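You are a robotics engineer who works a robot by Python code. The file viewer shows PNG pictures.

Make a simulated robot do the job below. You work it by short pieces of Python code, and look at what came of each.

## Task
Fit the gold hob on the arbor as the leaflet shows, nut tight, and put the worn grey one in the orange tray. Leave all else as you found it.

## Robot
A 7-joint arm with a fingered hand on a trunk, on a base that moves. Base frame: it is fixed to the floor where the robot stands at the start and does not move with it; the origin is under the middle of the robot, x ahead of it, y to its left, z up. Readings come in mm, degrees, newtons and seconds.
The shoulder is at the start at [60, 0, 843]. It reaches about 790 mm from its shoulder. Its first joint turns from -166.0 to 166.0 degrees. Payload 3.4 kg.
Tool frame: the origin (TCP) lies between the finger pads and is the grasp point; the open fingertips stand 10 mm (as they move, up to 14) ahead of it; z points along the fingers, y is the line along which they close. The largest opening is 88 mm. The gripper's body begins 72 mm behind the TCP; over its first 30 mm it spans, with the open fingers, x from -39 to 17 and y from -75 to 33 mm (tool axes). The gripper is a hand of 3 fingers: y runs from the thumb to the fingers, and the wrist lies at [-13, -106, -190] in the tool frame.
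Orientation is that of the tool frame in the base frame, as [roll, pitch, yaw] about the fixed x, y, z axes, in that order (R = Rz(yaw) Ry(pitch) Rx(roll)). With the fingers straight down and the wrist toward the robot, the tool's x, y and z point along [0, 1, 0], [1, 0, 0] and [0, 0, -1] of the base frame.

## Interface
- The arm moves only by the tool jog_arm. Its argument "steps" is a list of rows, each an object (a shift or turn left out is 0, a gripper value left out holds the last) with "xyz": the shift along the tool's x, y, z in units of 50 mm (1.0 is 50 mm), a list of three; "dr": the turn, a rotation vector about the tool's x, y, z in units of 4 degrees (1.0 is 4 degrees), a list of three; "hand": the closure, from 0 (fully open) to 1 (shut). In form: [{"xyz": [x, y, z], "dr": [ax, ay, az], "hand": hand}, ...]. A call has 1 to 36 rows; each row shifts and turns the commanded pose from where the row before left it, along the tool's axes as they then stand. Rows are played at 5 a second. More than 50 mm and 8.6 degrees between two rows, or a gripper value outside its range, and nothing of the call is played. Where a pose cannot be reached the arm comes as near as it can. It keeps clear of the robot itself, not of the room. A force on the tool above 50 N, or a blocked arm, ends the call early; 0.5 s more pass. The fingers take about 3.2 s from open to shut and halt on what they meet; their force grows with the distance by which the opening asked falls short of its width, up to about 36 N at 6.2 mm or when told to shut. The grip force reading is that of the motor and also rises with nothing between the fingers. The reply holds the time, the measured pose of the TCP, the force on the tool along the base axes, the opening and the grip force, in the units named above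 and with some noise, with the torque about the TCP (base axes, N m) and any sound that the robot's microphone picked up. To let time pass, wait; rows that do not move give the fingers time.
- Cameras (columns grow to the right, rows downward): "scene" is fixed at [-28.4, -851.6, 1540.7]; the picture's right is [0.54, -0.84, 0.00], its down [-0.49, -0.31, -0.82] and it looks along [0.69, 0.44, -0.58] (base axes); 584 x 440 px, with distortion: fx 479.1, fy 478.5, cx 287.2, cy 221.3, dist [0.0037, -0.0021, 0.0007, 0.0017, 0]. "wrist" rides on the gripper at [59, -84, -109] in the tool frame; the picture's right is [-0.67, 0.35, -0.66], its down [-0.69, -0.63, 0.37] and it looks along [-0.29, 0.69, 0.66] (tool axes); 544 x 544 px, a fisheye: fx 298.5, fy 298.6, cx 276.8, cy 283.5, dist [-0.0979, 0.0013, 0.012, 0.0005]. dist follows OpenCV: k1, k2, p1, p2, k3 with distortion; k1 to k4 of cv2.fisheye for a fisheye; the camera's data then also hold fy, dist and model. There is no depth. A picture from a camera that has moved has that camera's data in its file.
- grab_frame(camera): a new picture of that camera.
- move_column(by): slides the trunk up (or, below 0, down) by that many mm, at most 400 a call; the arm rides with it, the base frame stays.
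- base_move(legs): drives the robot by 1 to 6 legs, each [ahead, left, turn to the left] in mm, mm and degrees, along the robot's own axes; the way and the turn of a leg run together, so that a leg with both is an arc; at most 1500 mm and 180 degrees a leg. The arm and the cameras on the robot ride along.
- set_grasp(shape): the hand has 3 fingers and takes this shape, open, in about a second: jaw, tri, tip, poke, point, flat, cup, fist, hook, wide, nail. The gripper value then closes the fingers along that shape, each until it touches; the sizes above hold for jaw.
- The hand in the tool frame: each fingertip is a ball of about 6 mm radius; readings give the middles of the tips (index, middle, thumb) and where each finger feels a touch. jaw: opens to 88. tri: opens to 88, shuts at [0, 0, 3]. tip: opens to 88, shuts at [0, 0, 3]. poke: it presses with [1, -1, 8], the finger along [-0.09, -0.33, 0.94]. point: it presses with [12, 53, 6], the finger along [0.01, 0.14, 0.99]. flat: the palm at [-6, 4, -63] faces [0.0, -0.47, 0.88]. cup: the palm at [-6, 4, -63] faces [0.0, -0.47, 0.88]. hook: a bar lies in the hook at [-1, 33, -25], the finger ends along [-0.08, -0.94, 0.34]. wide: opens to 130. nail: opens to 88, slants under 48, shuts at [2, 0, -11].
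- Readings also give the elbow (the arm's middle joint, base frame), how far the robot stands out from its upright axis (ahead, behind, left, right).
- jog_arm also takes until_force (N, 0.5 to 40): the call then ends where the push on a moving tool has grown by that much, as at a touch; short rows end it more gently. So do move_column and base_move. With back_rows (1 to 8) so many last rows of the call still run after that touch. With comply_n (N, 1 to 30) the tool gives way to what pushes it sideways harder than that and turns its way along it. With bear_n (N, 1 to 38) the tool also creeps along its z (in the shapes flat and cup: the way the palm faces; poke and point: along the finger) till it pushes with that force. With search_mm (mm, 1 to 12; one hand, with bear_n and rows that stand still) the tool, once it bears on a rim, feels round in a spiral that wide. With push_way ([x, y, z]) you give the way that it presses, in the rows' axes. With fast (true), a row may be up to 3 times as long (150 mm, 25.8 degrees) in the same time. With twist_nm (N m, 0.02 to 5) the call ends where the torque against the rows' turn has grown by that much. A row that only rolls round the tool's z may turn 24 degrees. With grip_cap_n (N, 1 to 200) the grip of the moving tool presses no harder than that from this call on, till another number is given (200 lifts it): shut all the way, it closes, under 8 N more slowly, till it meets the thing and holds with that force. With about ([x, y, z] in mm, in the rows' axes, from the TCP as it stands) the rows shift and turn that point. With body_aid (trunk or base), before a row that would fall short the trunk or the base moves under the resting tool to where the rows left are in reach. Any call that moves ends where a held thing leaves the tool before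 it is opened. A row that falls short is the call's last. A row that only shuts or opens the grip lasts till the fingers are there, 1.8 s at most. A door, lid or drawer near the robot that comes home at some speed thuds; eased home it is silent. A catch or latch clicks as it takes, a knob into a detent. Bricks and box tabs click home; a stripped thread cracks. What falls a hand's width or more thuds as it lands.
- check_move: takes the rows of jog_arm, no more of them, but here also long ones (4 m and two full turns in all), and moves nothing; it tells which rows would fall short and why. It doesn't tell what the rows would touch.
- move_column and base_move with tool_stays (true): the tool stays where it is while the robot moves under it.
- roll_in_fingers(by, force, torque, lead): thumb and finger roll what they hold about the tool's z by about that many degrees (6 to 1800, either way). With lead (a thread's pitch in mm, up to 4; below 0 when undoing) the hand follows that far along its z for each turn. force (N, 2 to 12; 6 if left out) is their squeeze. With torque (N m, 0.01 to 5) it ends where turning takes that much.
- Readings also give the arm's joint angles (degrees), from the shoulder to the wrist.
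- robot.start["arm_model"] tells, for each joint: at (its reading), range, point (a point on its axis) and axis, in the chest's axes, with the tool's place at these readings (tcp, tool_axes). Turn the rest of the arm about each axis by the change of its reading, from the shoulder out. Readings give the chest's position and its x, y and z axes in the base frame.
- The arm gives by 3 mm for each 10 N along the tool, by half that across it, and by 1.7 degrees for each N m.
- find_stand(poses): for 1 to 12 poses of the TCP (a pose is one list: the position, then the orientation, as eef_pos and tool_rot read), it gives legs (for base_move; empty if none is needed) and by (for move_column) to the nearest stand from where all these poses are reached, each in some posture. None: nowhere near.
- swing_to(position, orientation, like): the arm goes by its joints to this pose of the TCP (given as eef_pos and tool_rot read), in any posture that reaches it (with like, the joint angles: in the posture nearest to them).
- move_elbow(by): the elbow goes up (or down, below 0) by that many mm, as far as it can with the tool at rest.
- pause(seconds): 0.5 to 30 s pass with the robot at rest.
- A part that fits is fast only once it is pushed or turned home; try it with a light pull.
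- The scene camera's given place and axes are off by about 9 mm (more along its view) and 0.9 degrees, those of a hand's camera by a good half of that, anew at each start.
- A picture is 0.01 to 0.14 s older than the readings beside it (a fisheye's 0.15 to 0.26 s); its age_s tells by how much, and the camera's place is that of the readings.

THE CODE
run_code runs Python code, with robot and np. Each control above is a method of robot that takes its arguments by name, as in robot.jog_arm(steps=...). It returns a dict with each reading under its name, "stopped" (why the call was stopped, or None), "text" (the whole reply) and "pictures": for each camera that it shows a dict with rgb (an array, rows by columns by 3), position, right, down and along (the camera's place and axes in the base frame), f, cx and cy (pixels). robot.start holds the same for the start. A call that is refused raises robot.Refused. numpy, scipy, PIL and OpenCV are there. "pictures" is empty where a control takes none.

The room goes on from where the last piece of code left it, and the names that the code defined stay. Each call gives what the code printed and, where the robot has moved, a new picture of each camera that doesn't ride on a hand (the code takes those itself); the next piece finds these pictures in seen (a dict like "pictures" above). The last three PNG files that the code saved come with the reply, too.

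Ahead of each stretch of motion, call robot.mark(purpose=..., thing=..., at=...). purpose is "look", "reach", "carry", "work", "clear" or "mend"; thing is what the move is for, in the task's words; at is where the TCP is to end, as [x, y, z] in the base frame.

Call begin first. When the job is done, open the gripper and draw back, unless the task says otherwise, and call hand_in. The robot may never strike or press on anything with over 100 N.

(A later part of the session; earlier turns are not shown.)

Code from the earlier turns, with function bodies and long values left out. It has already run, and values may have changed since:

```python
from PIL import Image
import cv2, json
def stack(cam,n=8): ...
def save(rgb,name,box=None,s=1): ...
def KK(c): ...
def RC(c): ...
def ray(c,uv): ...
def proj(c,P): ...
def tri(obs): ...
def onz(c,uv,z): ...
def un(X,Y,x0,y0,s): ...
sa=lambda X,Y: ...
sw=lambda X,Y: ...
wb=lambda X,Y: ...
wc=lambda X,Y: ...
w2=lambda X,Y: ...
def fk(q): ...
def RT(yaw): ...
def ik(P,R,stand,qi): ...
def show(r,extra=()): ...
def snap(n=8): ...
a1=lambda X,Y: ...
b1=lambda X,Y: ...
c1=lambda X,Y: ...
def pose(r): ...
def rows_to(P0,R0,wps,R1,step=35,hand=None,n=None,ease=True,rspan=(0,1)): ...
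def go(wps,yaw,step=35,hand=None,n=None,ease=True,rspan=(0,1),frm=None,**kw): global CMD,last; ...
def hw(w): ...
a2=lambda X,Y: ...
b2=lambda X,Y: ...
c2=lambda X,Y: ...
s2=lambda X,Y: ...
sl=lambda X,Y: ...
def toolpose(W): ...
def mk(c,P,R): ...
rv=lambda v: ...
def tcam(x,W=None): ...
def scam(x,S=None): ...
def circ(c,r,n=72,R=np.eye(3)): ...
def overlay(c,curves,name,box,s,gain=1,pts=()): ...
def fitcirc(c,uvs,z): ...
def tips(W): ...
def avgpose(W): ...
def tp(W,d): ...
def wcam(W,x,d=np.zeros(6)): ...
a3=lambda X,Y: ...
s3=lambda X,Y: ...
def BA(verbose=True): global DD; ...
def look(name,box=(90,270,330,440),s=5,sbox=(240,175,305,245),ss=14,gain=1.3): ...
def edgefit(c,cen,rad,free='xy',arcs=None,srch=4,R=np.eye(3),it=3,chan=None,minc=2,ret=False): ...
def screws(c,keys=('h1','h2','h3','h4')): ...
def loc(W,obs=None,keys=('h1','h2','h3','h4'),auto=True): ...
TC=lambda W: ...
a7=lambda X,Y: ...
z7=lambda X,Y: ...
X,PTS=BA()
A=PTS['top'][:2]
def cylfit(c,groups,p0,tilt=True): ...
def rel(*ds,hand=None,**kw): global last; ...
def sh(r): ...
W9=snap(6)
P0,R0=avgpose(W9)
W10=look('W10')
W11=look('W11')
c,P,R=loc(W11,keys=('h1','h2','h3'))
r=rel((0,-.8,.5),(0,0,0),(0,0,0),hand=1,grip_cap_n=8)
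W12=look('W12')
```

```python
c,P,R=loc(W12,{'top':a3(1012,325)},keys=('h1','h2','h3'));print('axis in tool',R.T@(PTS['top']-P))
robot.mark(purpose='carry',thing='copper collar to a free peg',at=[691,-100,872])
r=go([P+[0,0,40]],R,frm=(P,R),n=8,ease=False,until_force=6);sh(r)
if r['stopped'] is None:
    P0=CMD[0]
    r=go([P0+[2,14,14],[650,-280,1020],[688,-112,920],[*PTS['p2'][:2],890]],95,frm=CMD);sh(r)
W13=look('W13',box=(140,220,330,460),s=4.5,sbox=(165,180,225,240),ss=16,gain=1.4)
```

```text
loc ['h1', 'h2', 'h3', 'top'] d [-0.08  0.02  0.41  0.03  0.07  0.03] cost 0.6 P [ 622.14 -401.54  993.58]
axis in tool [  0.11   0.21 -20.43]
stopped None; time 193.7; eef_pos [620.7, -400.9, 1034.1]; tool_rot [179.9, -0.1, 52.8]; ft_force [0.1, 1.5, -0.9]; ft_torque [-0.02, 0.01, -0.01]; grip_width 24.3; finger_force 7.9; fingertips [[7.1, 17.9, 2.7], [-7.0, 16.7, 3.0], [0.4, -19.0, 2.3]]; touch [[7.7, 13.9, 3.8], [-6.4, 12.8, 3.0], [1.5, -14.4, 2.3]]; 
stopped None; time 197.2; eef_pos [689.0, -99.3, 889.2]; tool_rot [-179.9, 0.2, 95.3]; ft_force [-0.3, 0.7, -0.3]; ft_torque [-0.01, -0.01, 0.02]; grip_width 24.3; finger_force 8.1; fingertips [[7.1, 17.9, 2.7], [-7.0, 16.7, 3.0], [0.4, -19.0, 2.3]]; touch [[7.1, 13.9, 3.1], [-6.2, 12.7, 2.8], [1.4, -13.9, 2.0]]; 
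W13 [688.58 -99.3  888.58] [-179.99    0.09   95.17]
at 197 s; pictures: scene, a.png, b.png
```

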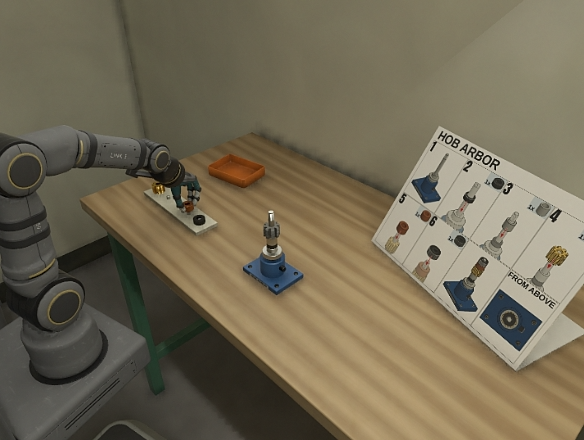

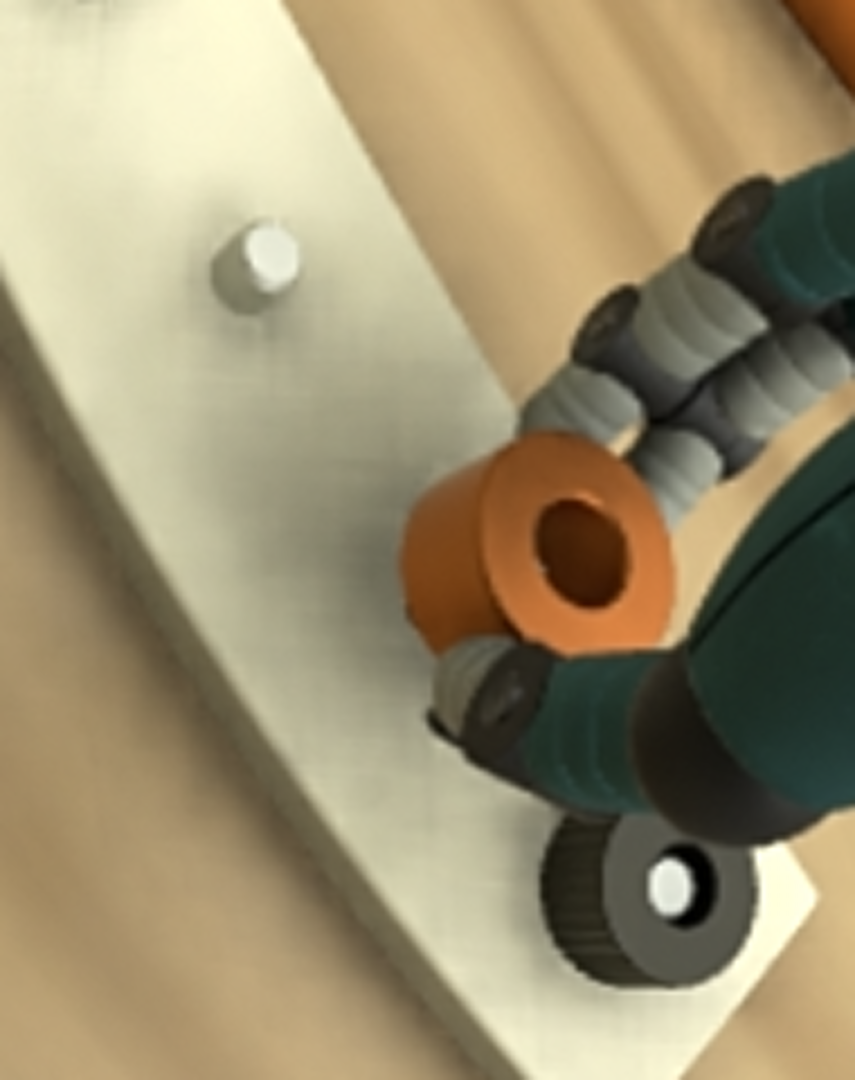

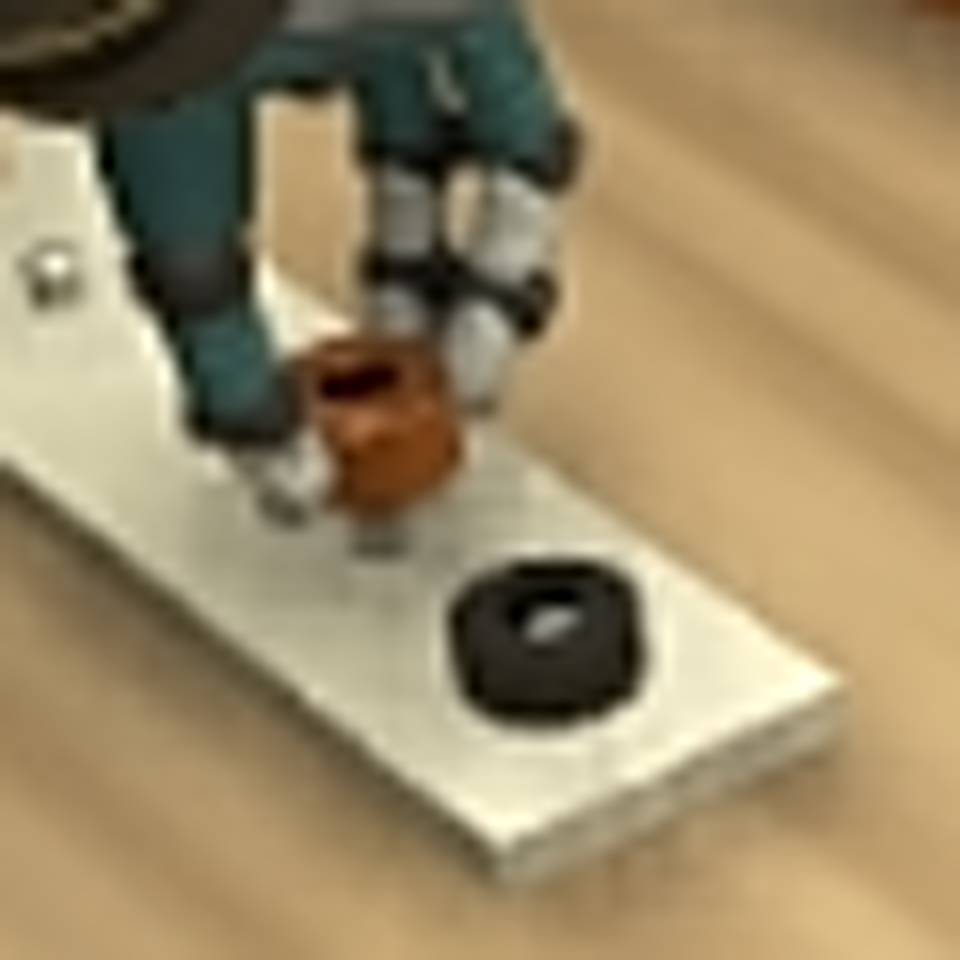

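```python
a13=lambda X,Y:un(X,Y,140,220,4.5)
c,P,R=loc(W13,{'p3':a13(273,254),'p1':a13(671,887),'s2':a13(821,895)},auto=False)
peg=R.T@(PTS['p2']-P);print('peg',peg,R.T@((PTS['p1']+PTS['p3'])/2-P))
b=edgefit(TC(W13),[.1,.2,-4.5],6.6,'xyr',srch=3);print(b,edgefit(TC(W13),[.1,.2,-4.5],14.6,'xyr',srch=3))
d=peg[:2]-b[0][:2];print(d)
assert np.linalg.norm(d)<5
r=rel((*(d*.7),2),(*(d*.3),3),(0,0,4),(0,0,3),(0,0,3),(0,0,1.5),(0,0,1),(0,0,1),until_force=3);sh(r)
W14=look('W14',box=(140,220,330,460),s=4.5,sbox=(165,180,225,240),ss=16,gain=1.4)
```

```text
loc ['p3', 'p1', 's2'] d [ 0.74  0.58 -0.43  0.04 -0.1  -0.27] cost 21.0 P [689.53 -98.72 888.46]
peg [-1.11  1.73 20.29] [-0.86  1.6  20.37]
(array([ 0.71, -0.41, -4.5 ,  6.7 ]), 0.39, 90) (array([ 0.83, -0.09, -4.5 , 14.35]), 0.25, 68)
[-1.82  2.14]
stopped stopped in row 8: the force on the tool changed by as much as was asked; the commanded pose now lies on the row's line, as far along as the tool got; time 199.6; eef_pos [691.1, -101.5, 872.4]; tool_rot [180.0, 0.2, 95.4]; ft_force [0.1, 0.3, 1.1]; ft_torque [-0.01, 0.03, 0.02]; grip_width 24.8; finger_force 8.2; fingertips [[7.6, 17.4, 3.4], [-7.1, 16.2, 2.3], [0.4, -19.0, 2.3]]; touch [[7.3, 12.7, 2.7], [-5.9, 12.4, 2.6], [1.7, -14.5, 2.4]]; 
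W14 [ 691.1  -100.16  872.15] [179.97   0.01  95.35]
at 200 s; pictures: scene, a.png, b.png
```

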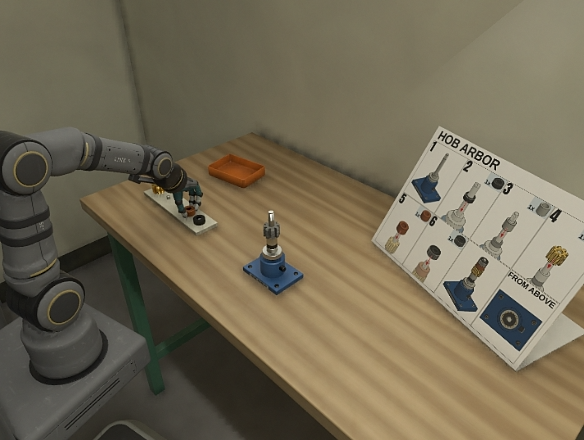

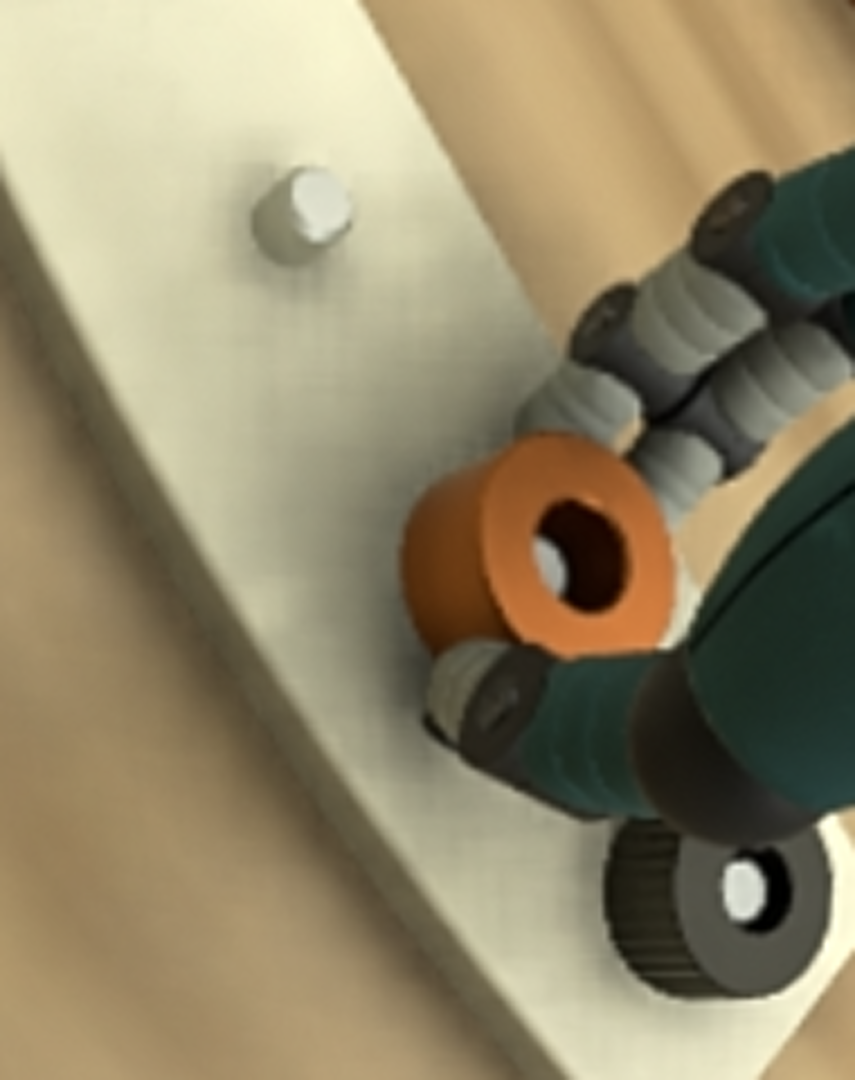

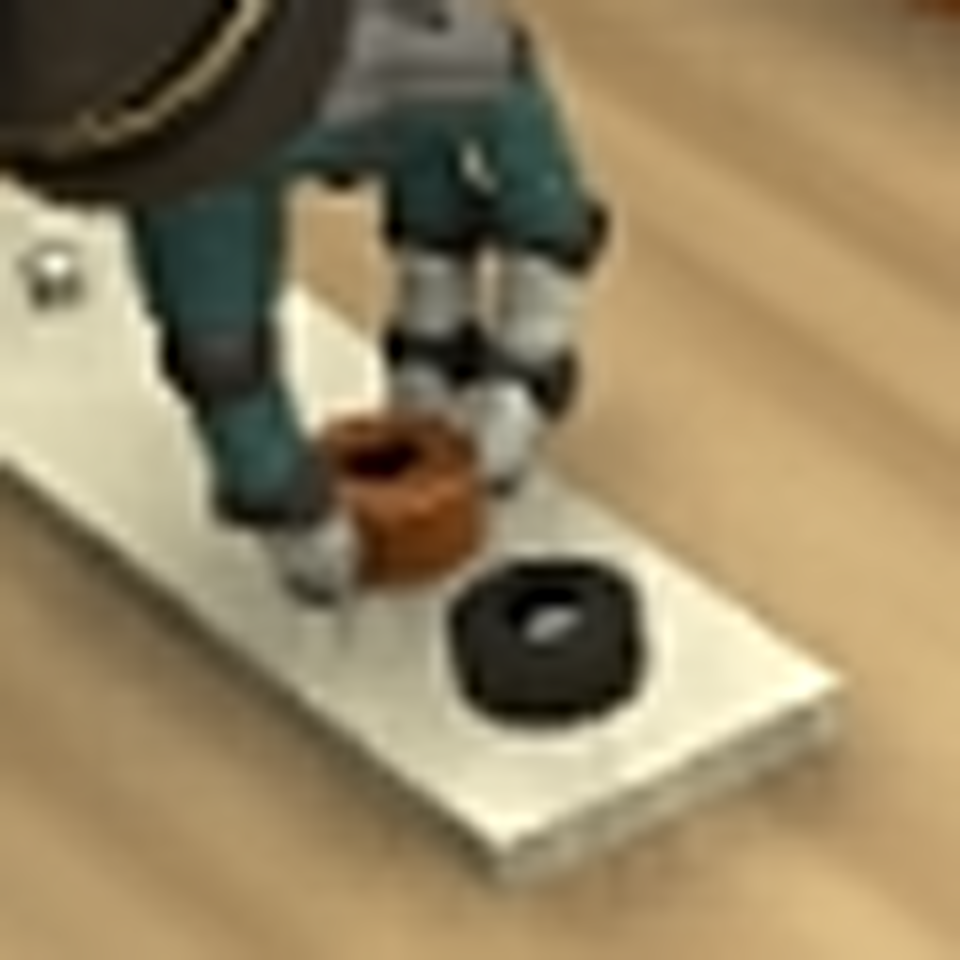

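```python
robot.mark(purpose='clear',thing='copper collar on its peg',at=[691,-100,900])
r=rel((0,0,0),hand=hw(46));sh(r)
W15=snap(6);W15['r']=r
save(W15['rgb']*1.4,'c.png',(140,220,330,460),4)
robot.mark(purpose='reach',thing='worn grey hob',at=[622.4,-401.6,975])
P0,R0=avgpose(W15)
r=go([P0+[0,0,28],[680,-150,965],[642,-310,1040],[*A,1030]],53,frm=(P0,R0),rspan=(.1,1));sh(r)
W16=look('W16')
c,P,R=loc(W16,keys=('h1','h2','h3'));print(R.T@(PTS['top']-P),edgefit(c,PTS['top'],5,'xyr',srch=2))
def ortho(c,cen,half=25,s=16,gain=1.5,name='c.png'):
    g=(np.arange(int(2*half*s))+.5)/s-half;xx,yy=np.meshgrid(g,-g)
    uv=proj(c,np.c_[cen[0]+xx.ravel(),cen[1]+yy.ravel(),np.full(xx.size,cen[2])]).reshape(*xx.shape,2).astype(np.float32)
    im=np.clip(cv2.remap(c['rgb'].astype(np.float32),uv[...,0],uv[...,1],cv2.INTER_CUBIC)*gain,0,255).astype(np.uint8).copy()
    m=int(half*s)
    for a in range(0,360,15):
        u=np.array([np.cos(np.radians(a)),-np.sin(np.radians(a))])
        for rr in (6.5,17): cv2.circle(im,tuple(int(v) for v in m+u*rr*s),2,(255,0,0) if a%45 else (0,255,0),-1)
    Image.fromarray(im).save(name)
ortho(c,[*A,982])
```

```text
stopped None; time 200.9; eef_pos [690.7, -101.1, 872.2]; tool_rot [180.0, 0.2, 95.4]; ft_force [0.2, 0.5, 0.2]; ft_torque [-0.01, 0.0, 0.01]; grip_width 43.8; finger_force 0.0; fingertips [[8.2, 28.2, 3.6], [-6.8, 29.5, 2.7], [0.1, -29.1, 3.8]]; mean force [0.05, 0.15, 0.6]; 
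stopped None; time 204.7; eef_pos [622.2, -402.9, 1031.7]; tool_rot [179.8, -0.1, 53.0]; ft_force [-0.4, -0.1, 0.6]; ft_torque [0.0, 0.02, 0.01]; grip_width 43.9; finger_force 0.1; fingertips [[8.2, 28.2, 3.6], [-6.8, 29.5, 2.7], [-0.3, -30.2, 2.3]]; 
W16 [ 622.45 -401.15 1030.4 ] [179.91  -0.23  52.88]
loc ['h1', 'h2', 'h3'] d [ 0.13  0.58 -0.21  0.03 -0.    0.05] cost 0.9 P [ 622.45 -401.44 1030.83]
[-0.24 -0.02 16.82] (array([ 621.87, -401.69, 1014.01,    5.02]), 0.11, 87)
at 205 s; pictures: scene, a.png, b.png, c.png
```

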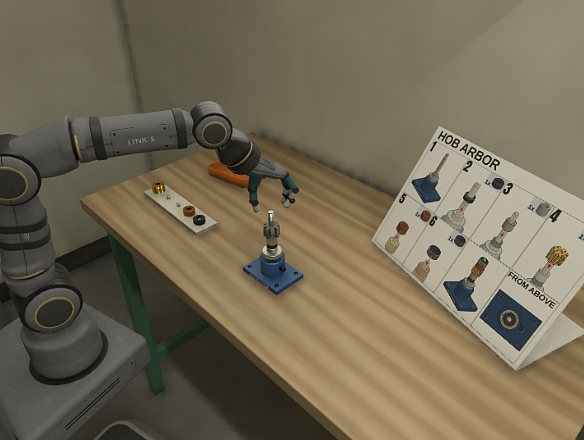

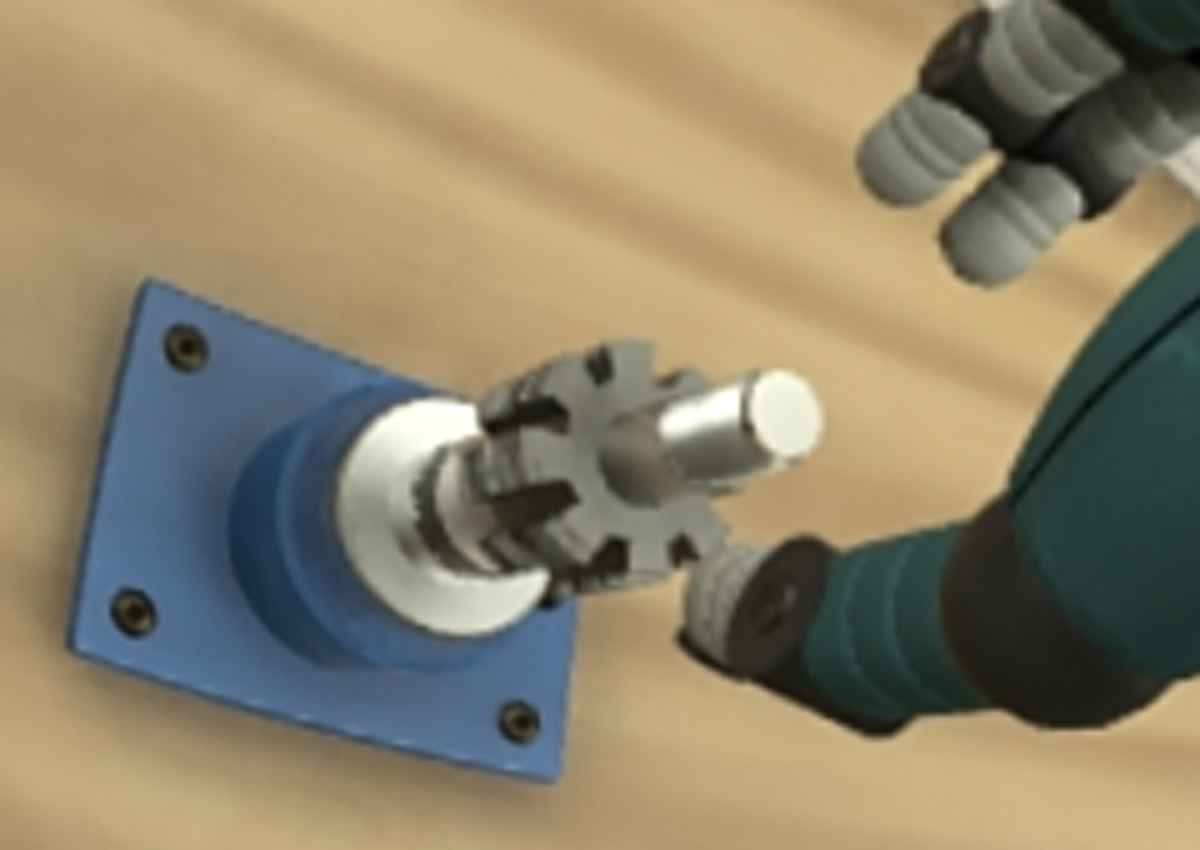

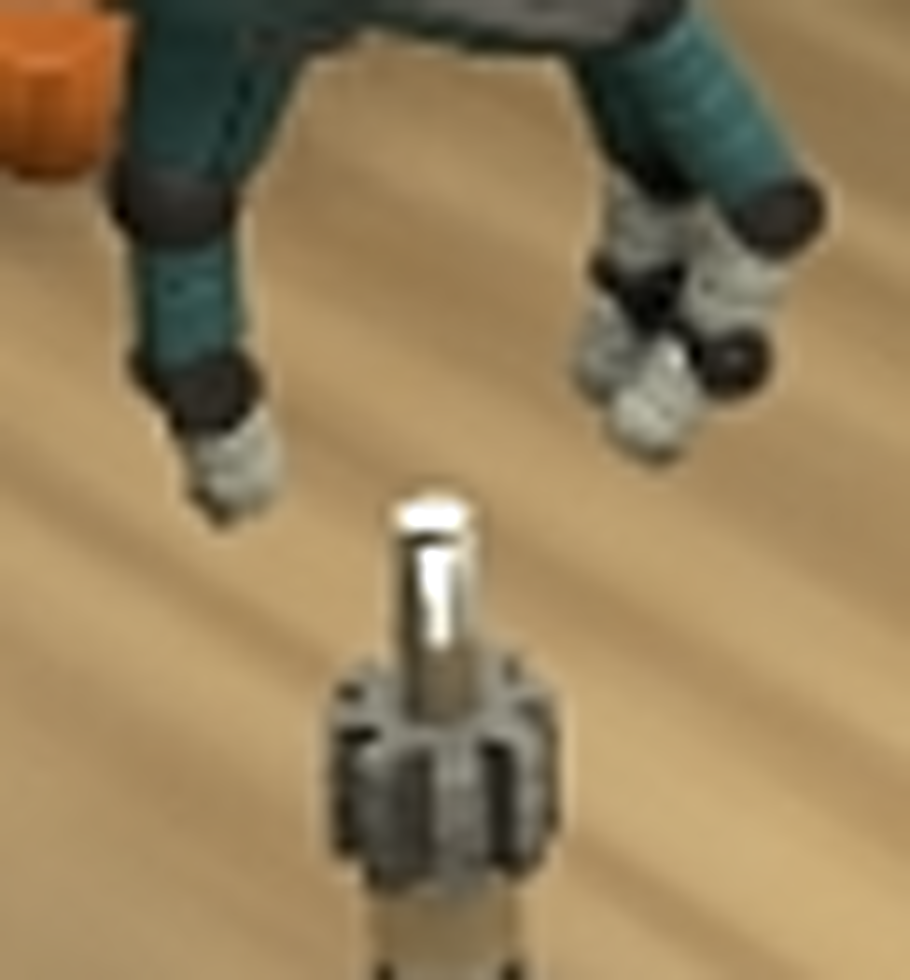

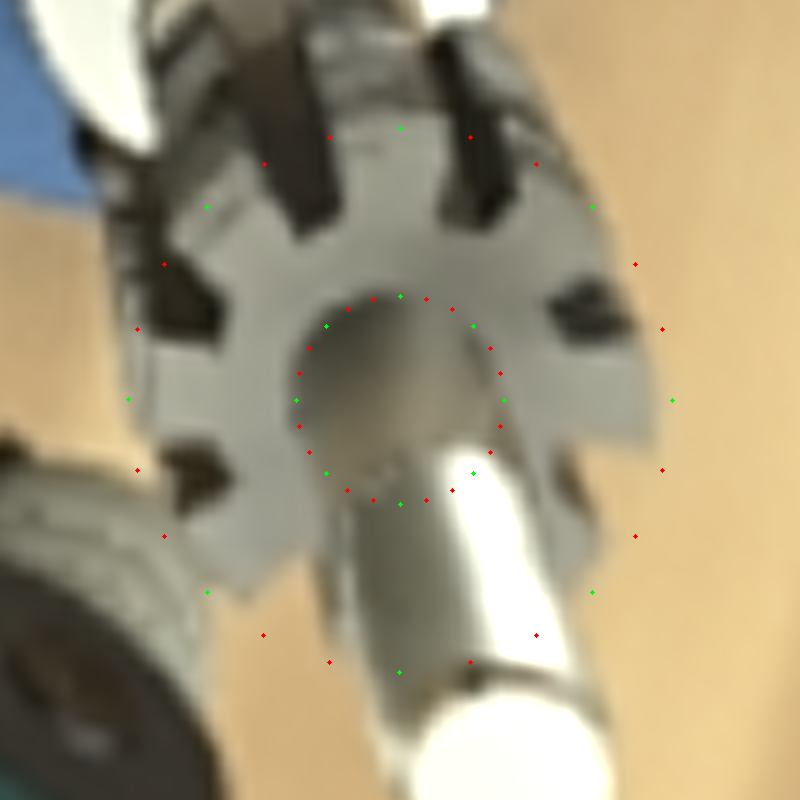

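```python
T=np.array([*A,975.])+RT(47)@[-.2,-.4,0]
r=go([T],47,step=12,frm=(P,R));sh(r)
W=snap(6);W['r']=r;c,P,R=loc(W,keys=('h1','h2','h3'));off=R.T@(np.array([*A,972])-P);print(off)
d=off[:2]-[.2,.3]
if np.linalg.norm(d)<.7: d=d*0
r=rel((*d,0),(0,0,0),(0,0,0),hand=1,grip_cap_n=8);sh(r)
W17=look('W17',box=(90,250,350,440),s=4.5)
```

```text
stopped None; time 206.4; eef_pos [621.2, -399.9, 974.9]; tool_rot [179.9, 0.2, 47.0]; ft_force [-0.4, -0.3, 0.4]; ft_torque [-0.03, 0.01, 0.0]; grip_width 43.9; finger_force 0.0; fingertips [[8.2, 28.2, 3.6], [-6.8, 29.5, 2.7], [-0.3, -30.2, 2.3]]; 
loc ['h1', 'h2', 'h3'] d [ 0.24 -1.11  1.04 -0.07  0.01  0.08] cost 3.2 P [ 621.66 -401.18  975.72]
[0.18 0.78 3.73]
stopped None; time 208.0; eef_pos [621.3, -400.1, 974.8]; tool_rot [179.9, 0.1, 47.0]; ft_force [0.9, -1.1, 1.0]; ft_torque [-0.01, 0.02, -0.02]; grip_width 28.9; finger_force 5.2; fingertips [[7.5, 19.9, 3.6], [-7.8, 19.9, 3.4], [0.6, -20.6, 2.5]]; touch [[6.3, 15.7, 2.8], [-6.0, 16.2, 2.3], [1.6, -16.2, 2.3]]; mean force [0.24, -0.37, -0.09]; 
W17 [ 621.75 -400.44  974.28] [179.94   0.09  47.05]
at 208 s; pictures: scene, a.png, b.png
```

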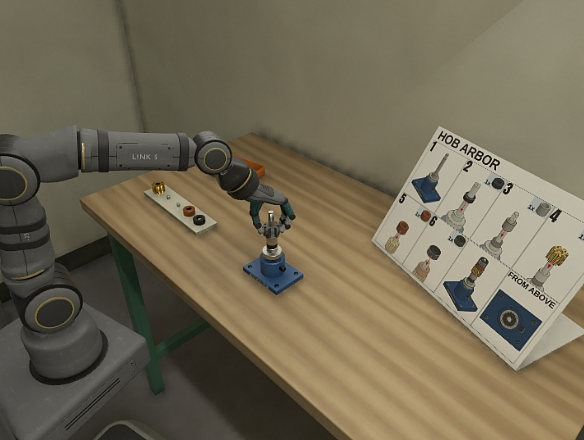

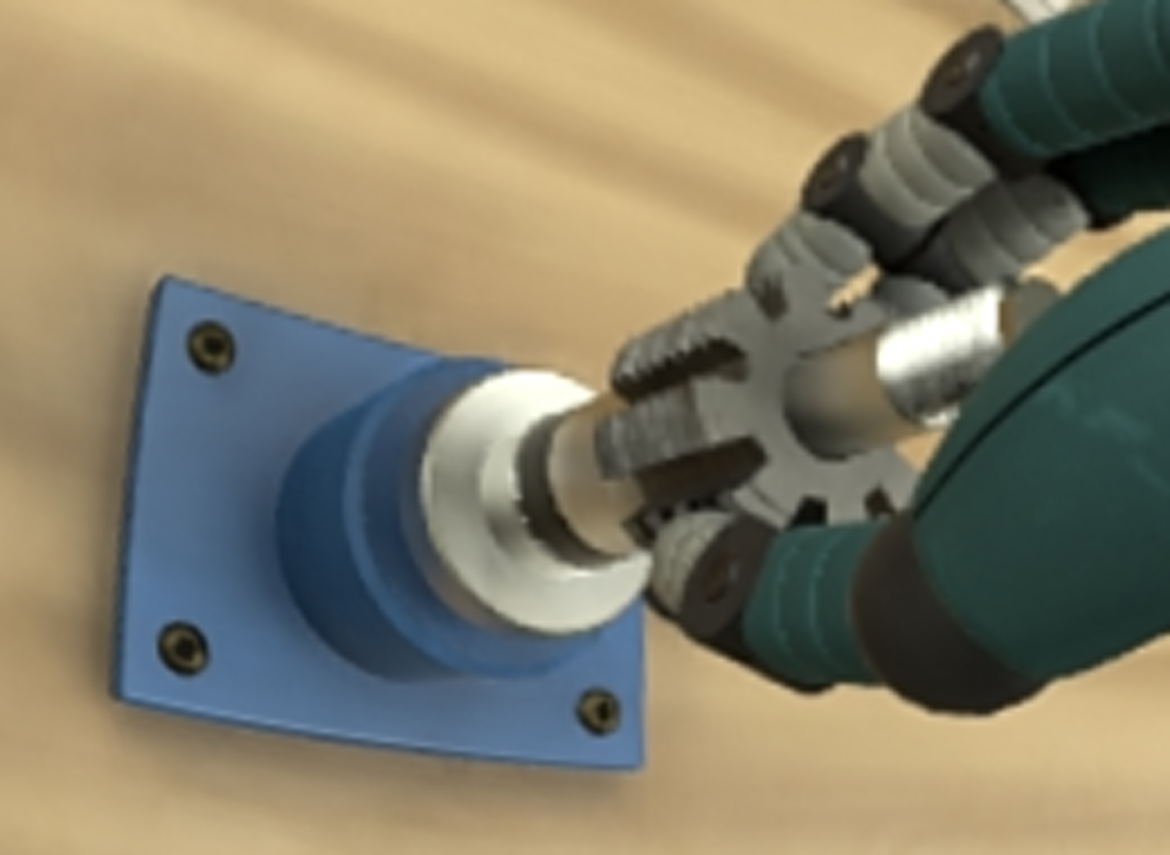

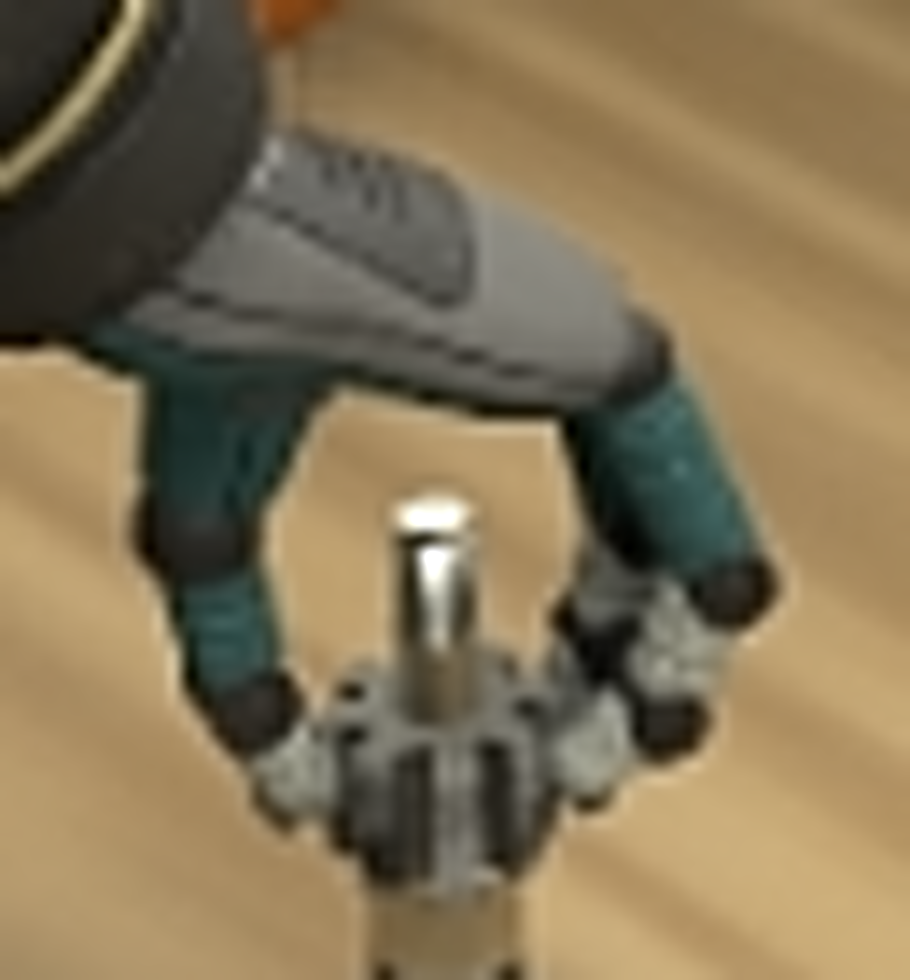

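```python
c,P,R=loc(W17,keys=('h1','h2','h3'));print(R.T@(np.array([*A,972])-P))
TR=(PTS['t1']+PTS['t3'])/2;print(TR)
up=P+[0,0,65]
path=[up+[6,12,10],[760,-260,1020],[915,-85,945],[TR[0],TR[1],895]]
chk=robot.check_move(steps=rows_to(P,R,[up],R,n=2)+rows_to(up,R,path,RT(96))+[{'xyz':[0,0,.5]}]);print(chk['text'])
robot.mark(purpose='carry',thing='worn grey hob to the orange tray',at=[TR[0],TR[1],873])
r=go([up],R,frm=(P,R),n=13,ease=False,until_force=7,grip_cap_n=10);sh(r)
W18=look('W18',box=(90,250,350,440),s=4.5)
```

```text
loc ['h1', 'h2', 'h3'] d [-0.37 -0.8   0.15 -0.04  0.02  0.02] cost 0.8 P [ 621.16 -401.08  974.69]
[0.44 1.22 2.69]
[931.63 -67.3  878.95]
every row is in reach
fingertips at the last pose, as now bent (base frame): [[952.0, -60.0, 867.0], [954.0, -74.0, 867.0], [912.0, -71.0, 868.0]]
stopped None; time 211.1; eef_pos [622.7, -400.4, 1040.1]; tool_rot [179.9, 0.1, 47.0]; ft_force [-0.1, 0.3, -0.7]; ft_torque [0.01, 0.03, -0.01]; grip_width 28.4; finger_force 10.0; fingertips [[7.5, 19.9, 3.6], [-8.3, 19.2, 2.7], [0.6, -20.6, 2.5]]; touch [[5.9, 16.3, 3.0], [-7.4, 14.6, 2.6], [0.8, -15.9, 2.4]]; 
W18 [ 622.55 -399.94 1040.33] [179.79   0.21  46.96]
at 211 s; pictures: scene, a.png, b.png
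```

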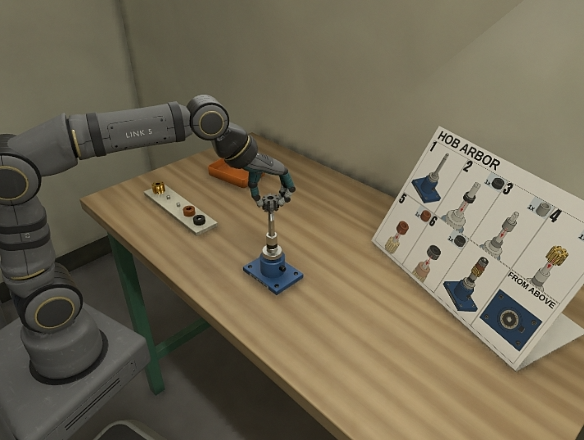

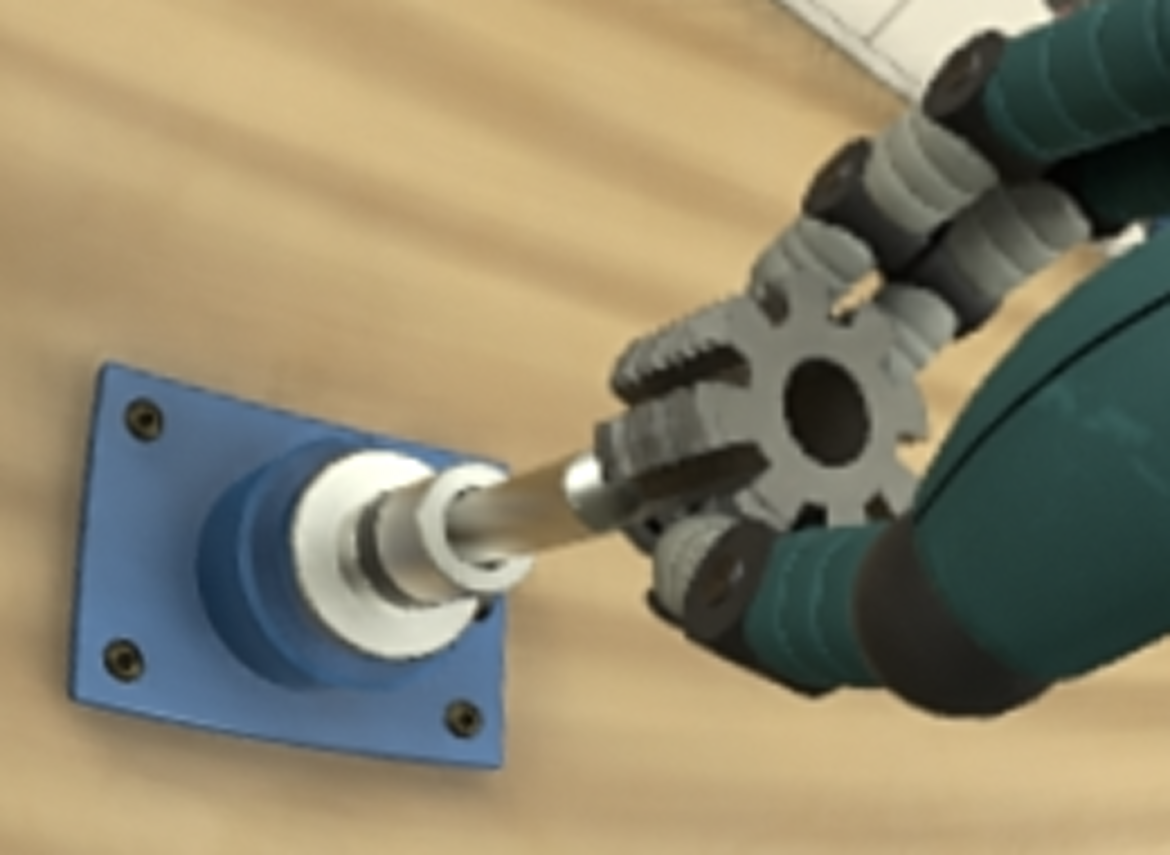

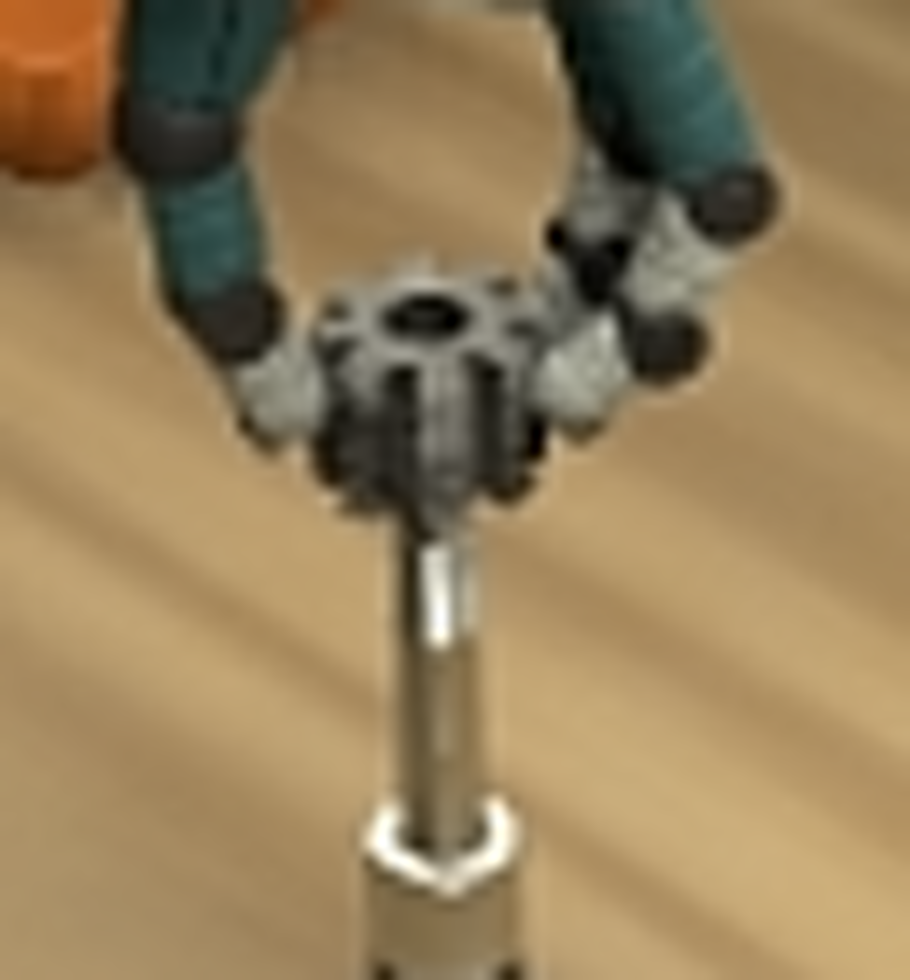

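```python
print('grey bore in tool',edgefit(TC(W18),[.4,.8,-7],6.5,'xyr',srch=3))
r=go(path,96,frm=avgpose(W18));sh(r)
if r['stopped'] is None:
    r=rel((0,0,5),(0,0,5),(0,0,4),(0,0,3),(0,0,2),(0,0,2),(0,0,2),(0,0,2),(0,0,2),until_force=3);sh(r)
W19=look('W19',box=(0,100,400,544),s=2.4,sbox=(195,130,280,200),ss=12)
```

```text
grey bore in tool (array([ 0.22,  0.13, -7.  ,  6.43]), 0.11, 90)
stopped None; time 216.1; eef_pos [931.2, -68.5, 893.4]; tool_rot [-179.6, 0.2, 95.9]; ft_force [0.2, 0.1, -0.5]; ft_torque [-0.03, -0.02, 0.02]; grip_width 25.5; finger_force 9.9; fingertips [[8.3, 19.8, 3.1], [-8.3, 19.2, 2.7], [-0.1, -19.5, 3.8]]; touch [[6.7, 15.9, 2.8], [-7.2, 14.7, 2.9], [0.9, -16.4, 3.1]]; 
stopped stopped in row 9: the force on the tool changed by as much as was asked; the commanded pose now lies on the row's line, as far along as the tool got; time 218.6; eef_pos [932.6, -67.8, 872.2]; tool_rot [-179.7, 0.0, 95.8]; ft_force [-0.6, 0.3, 0.5]; ft_torque [0.01, 0.01, 0.02]; grip_width 25.5; finger_force 9.9; fingertips [[7.1, 20.0, 3.9], [-8.3, 19.2, 2.7], [-0.1, -19.5, 3.8]]; touch [[5.8, 16.6, 3.9], [-7.1, 15.7, 2.1], [1.3, -15.9, 3.0]]; 
W19 [933.79 -67.47 871.87] [-179.75   -0.07   95.74]
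at 219 s; pictures: scene, a.png, b.png
```

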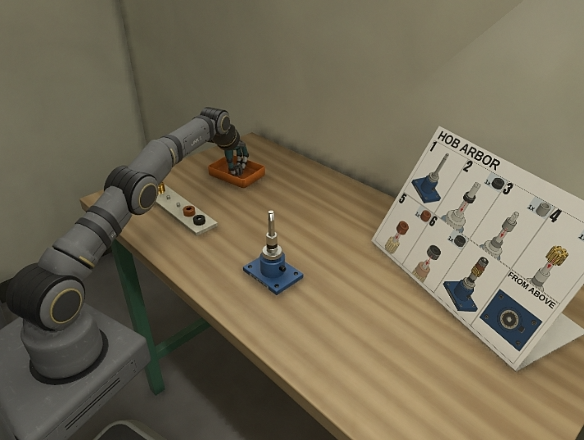

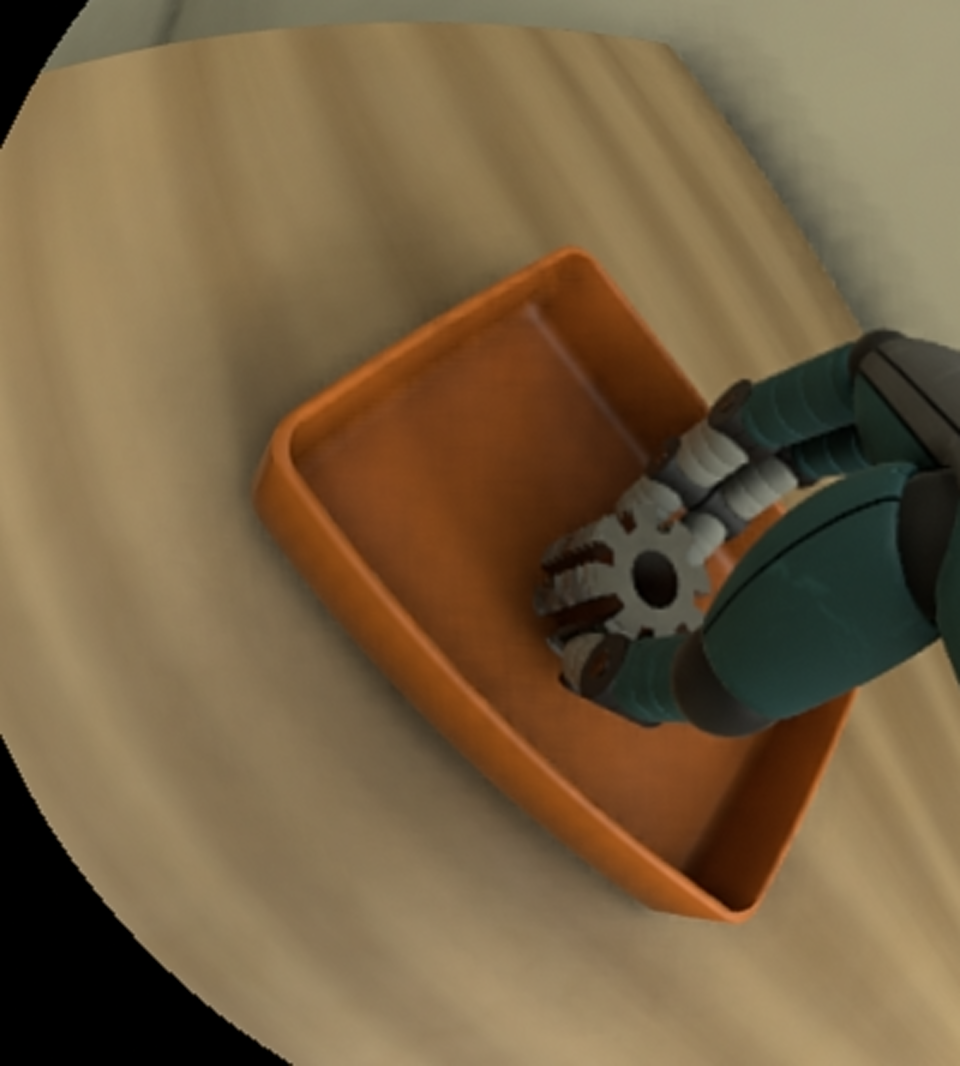

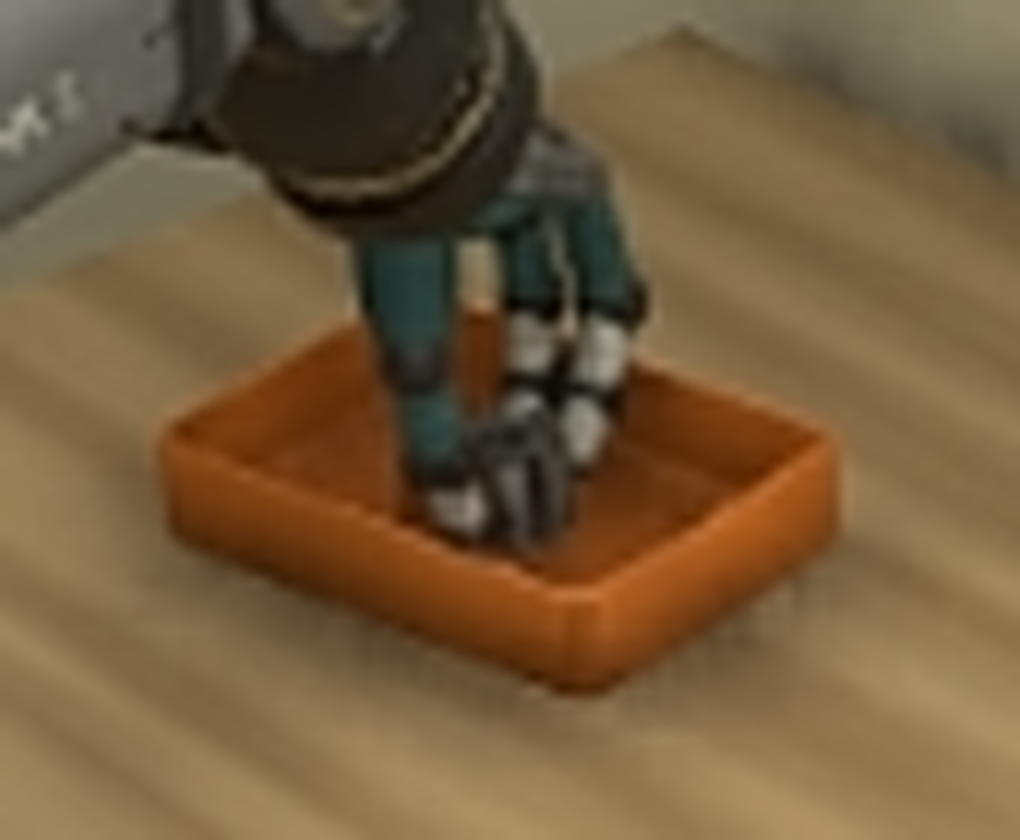

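```python
robot.mark(purpose='clear',thing='worn grey hob in the tray',at=[932,-67,910])
r=rel((0,0,0),hand=hw(46));sh(r)
G=PTS['gold']
robot.mark(purpose='reach',thing='gold hob',at=[G[0],G[1],878])
P0,R0=pose(r)
r=go([P0+[0,0,32],[880,-38,935],[770,24,930],[G[0],G[1],906]],108,rspan=(.15,1));sh(r)
W20=look('W20',box=(110,250,330,470),s=4.5,sbox=(130,150,200,220),ss=12)
c=wcam(W20,X);ortho(c,G,gain=1.2)
```

```text
stopped None; time 219.9; eef_pos [931.5, -68.6, 870.9]; tool_rot [-179.7, 0.1, 95.8]; ft_force [-0.6, -0.5, 0.2]; ft_torque [0.01, -0.01, 0.0]; grip_width 45.9; finger_force 0.0; fingertips [[7.6, 28.0, 4.2], [-7.7, 27.4, 3.7], [0.1, -29.8, 3.0]]; touch [None, [-8.8, 47.5, -9.4], None]; mean force [-0.02, -0.15, 0.43]; 
stopped None; time 222.9; eef_pos [730.6, 45.3, 905.4]; tool_rot [179.7, -0.1, 108.0]; ft_force [-0.5, -0.3, -0.6]; ft_torque [0.03, -0.01, 0.01]; grip_width 47.9; finger_force 0.1; fingertips [[7.6, 28.0, 4.2], [-6.9, 29.3, 2.6], [0.1, -29.8, 3.0]]; 
W20 [730.4   45.13 904.96] [179.6   -0.22 107.93]
at 223 s; pictures: scene, a.png, b.png, c.png
```

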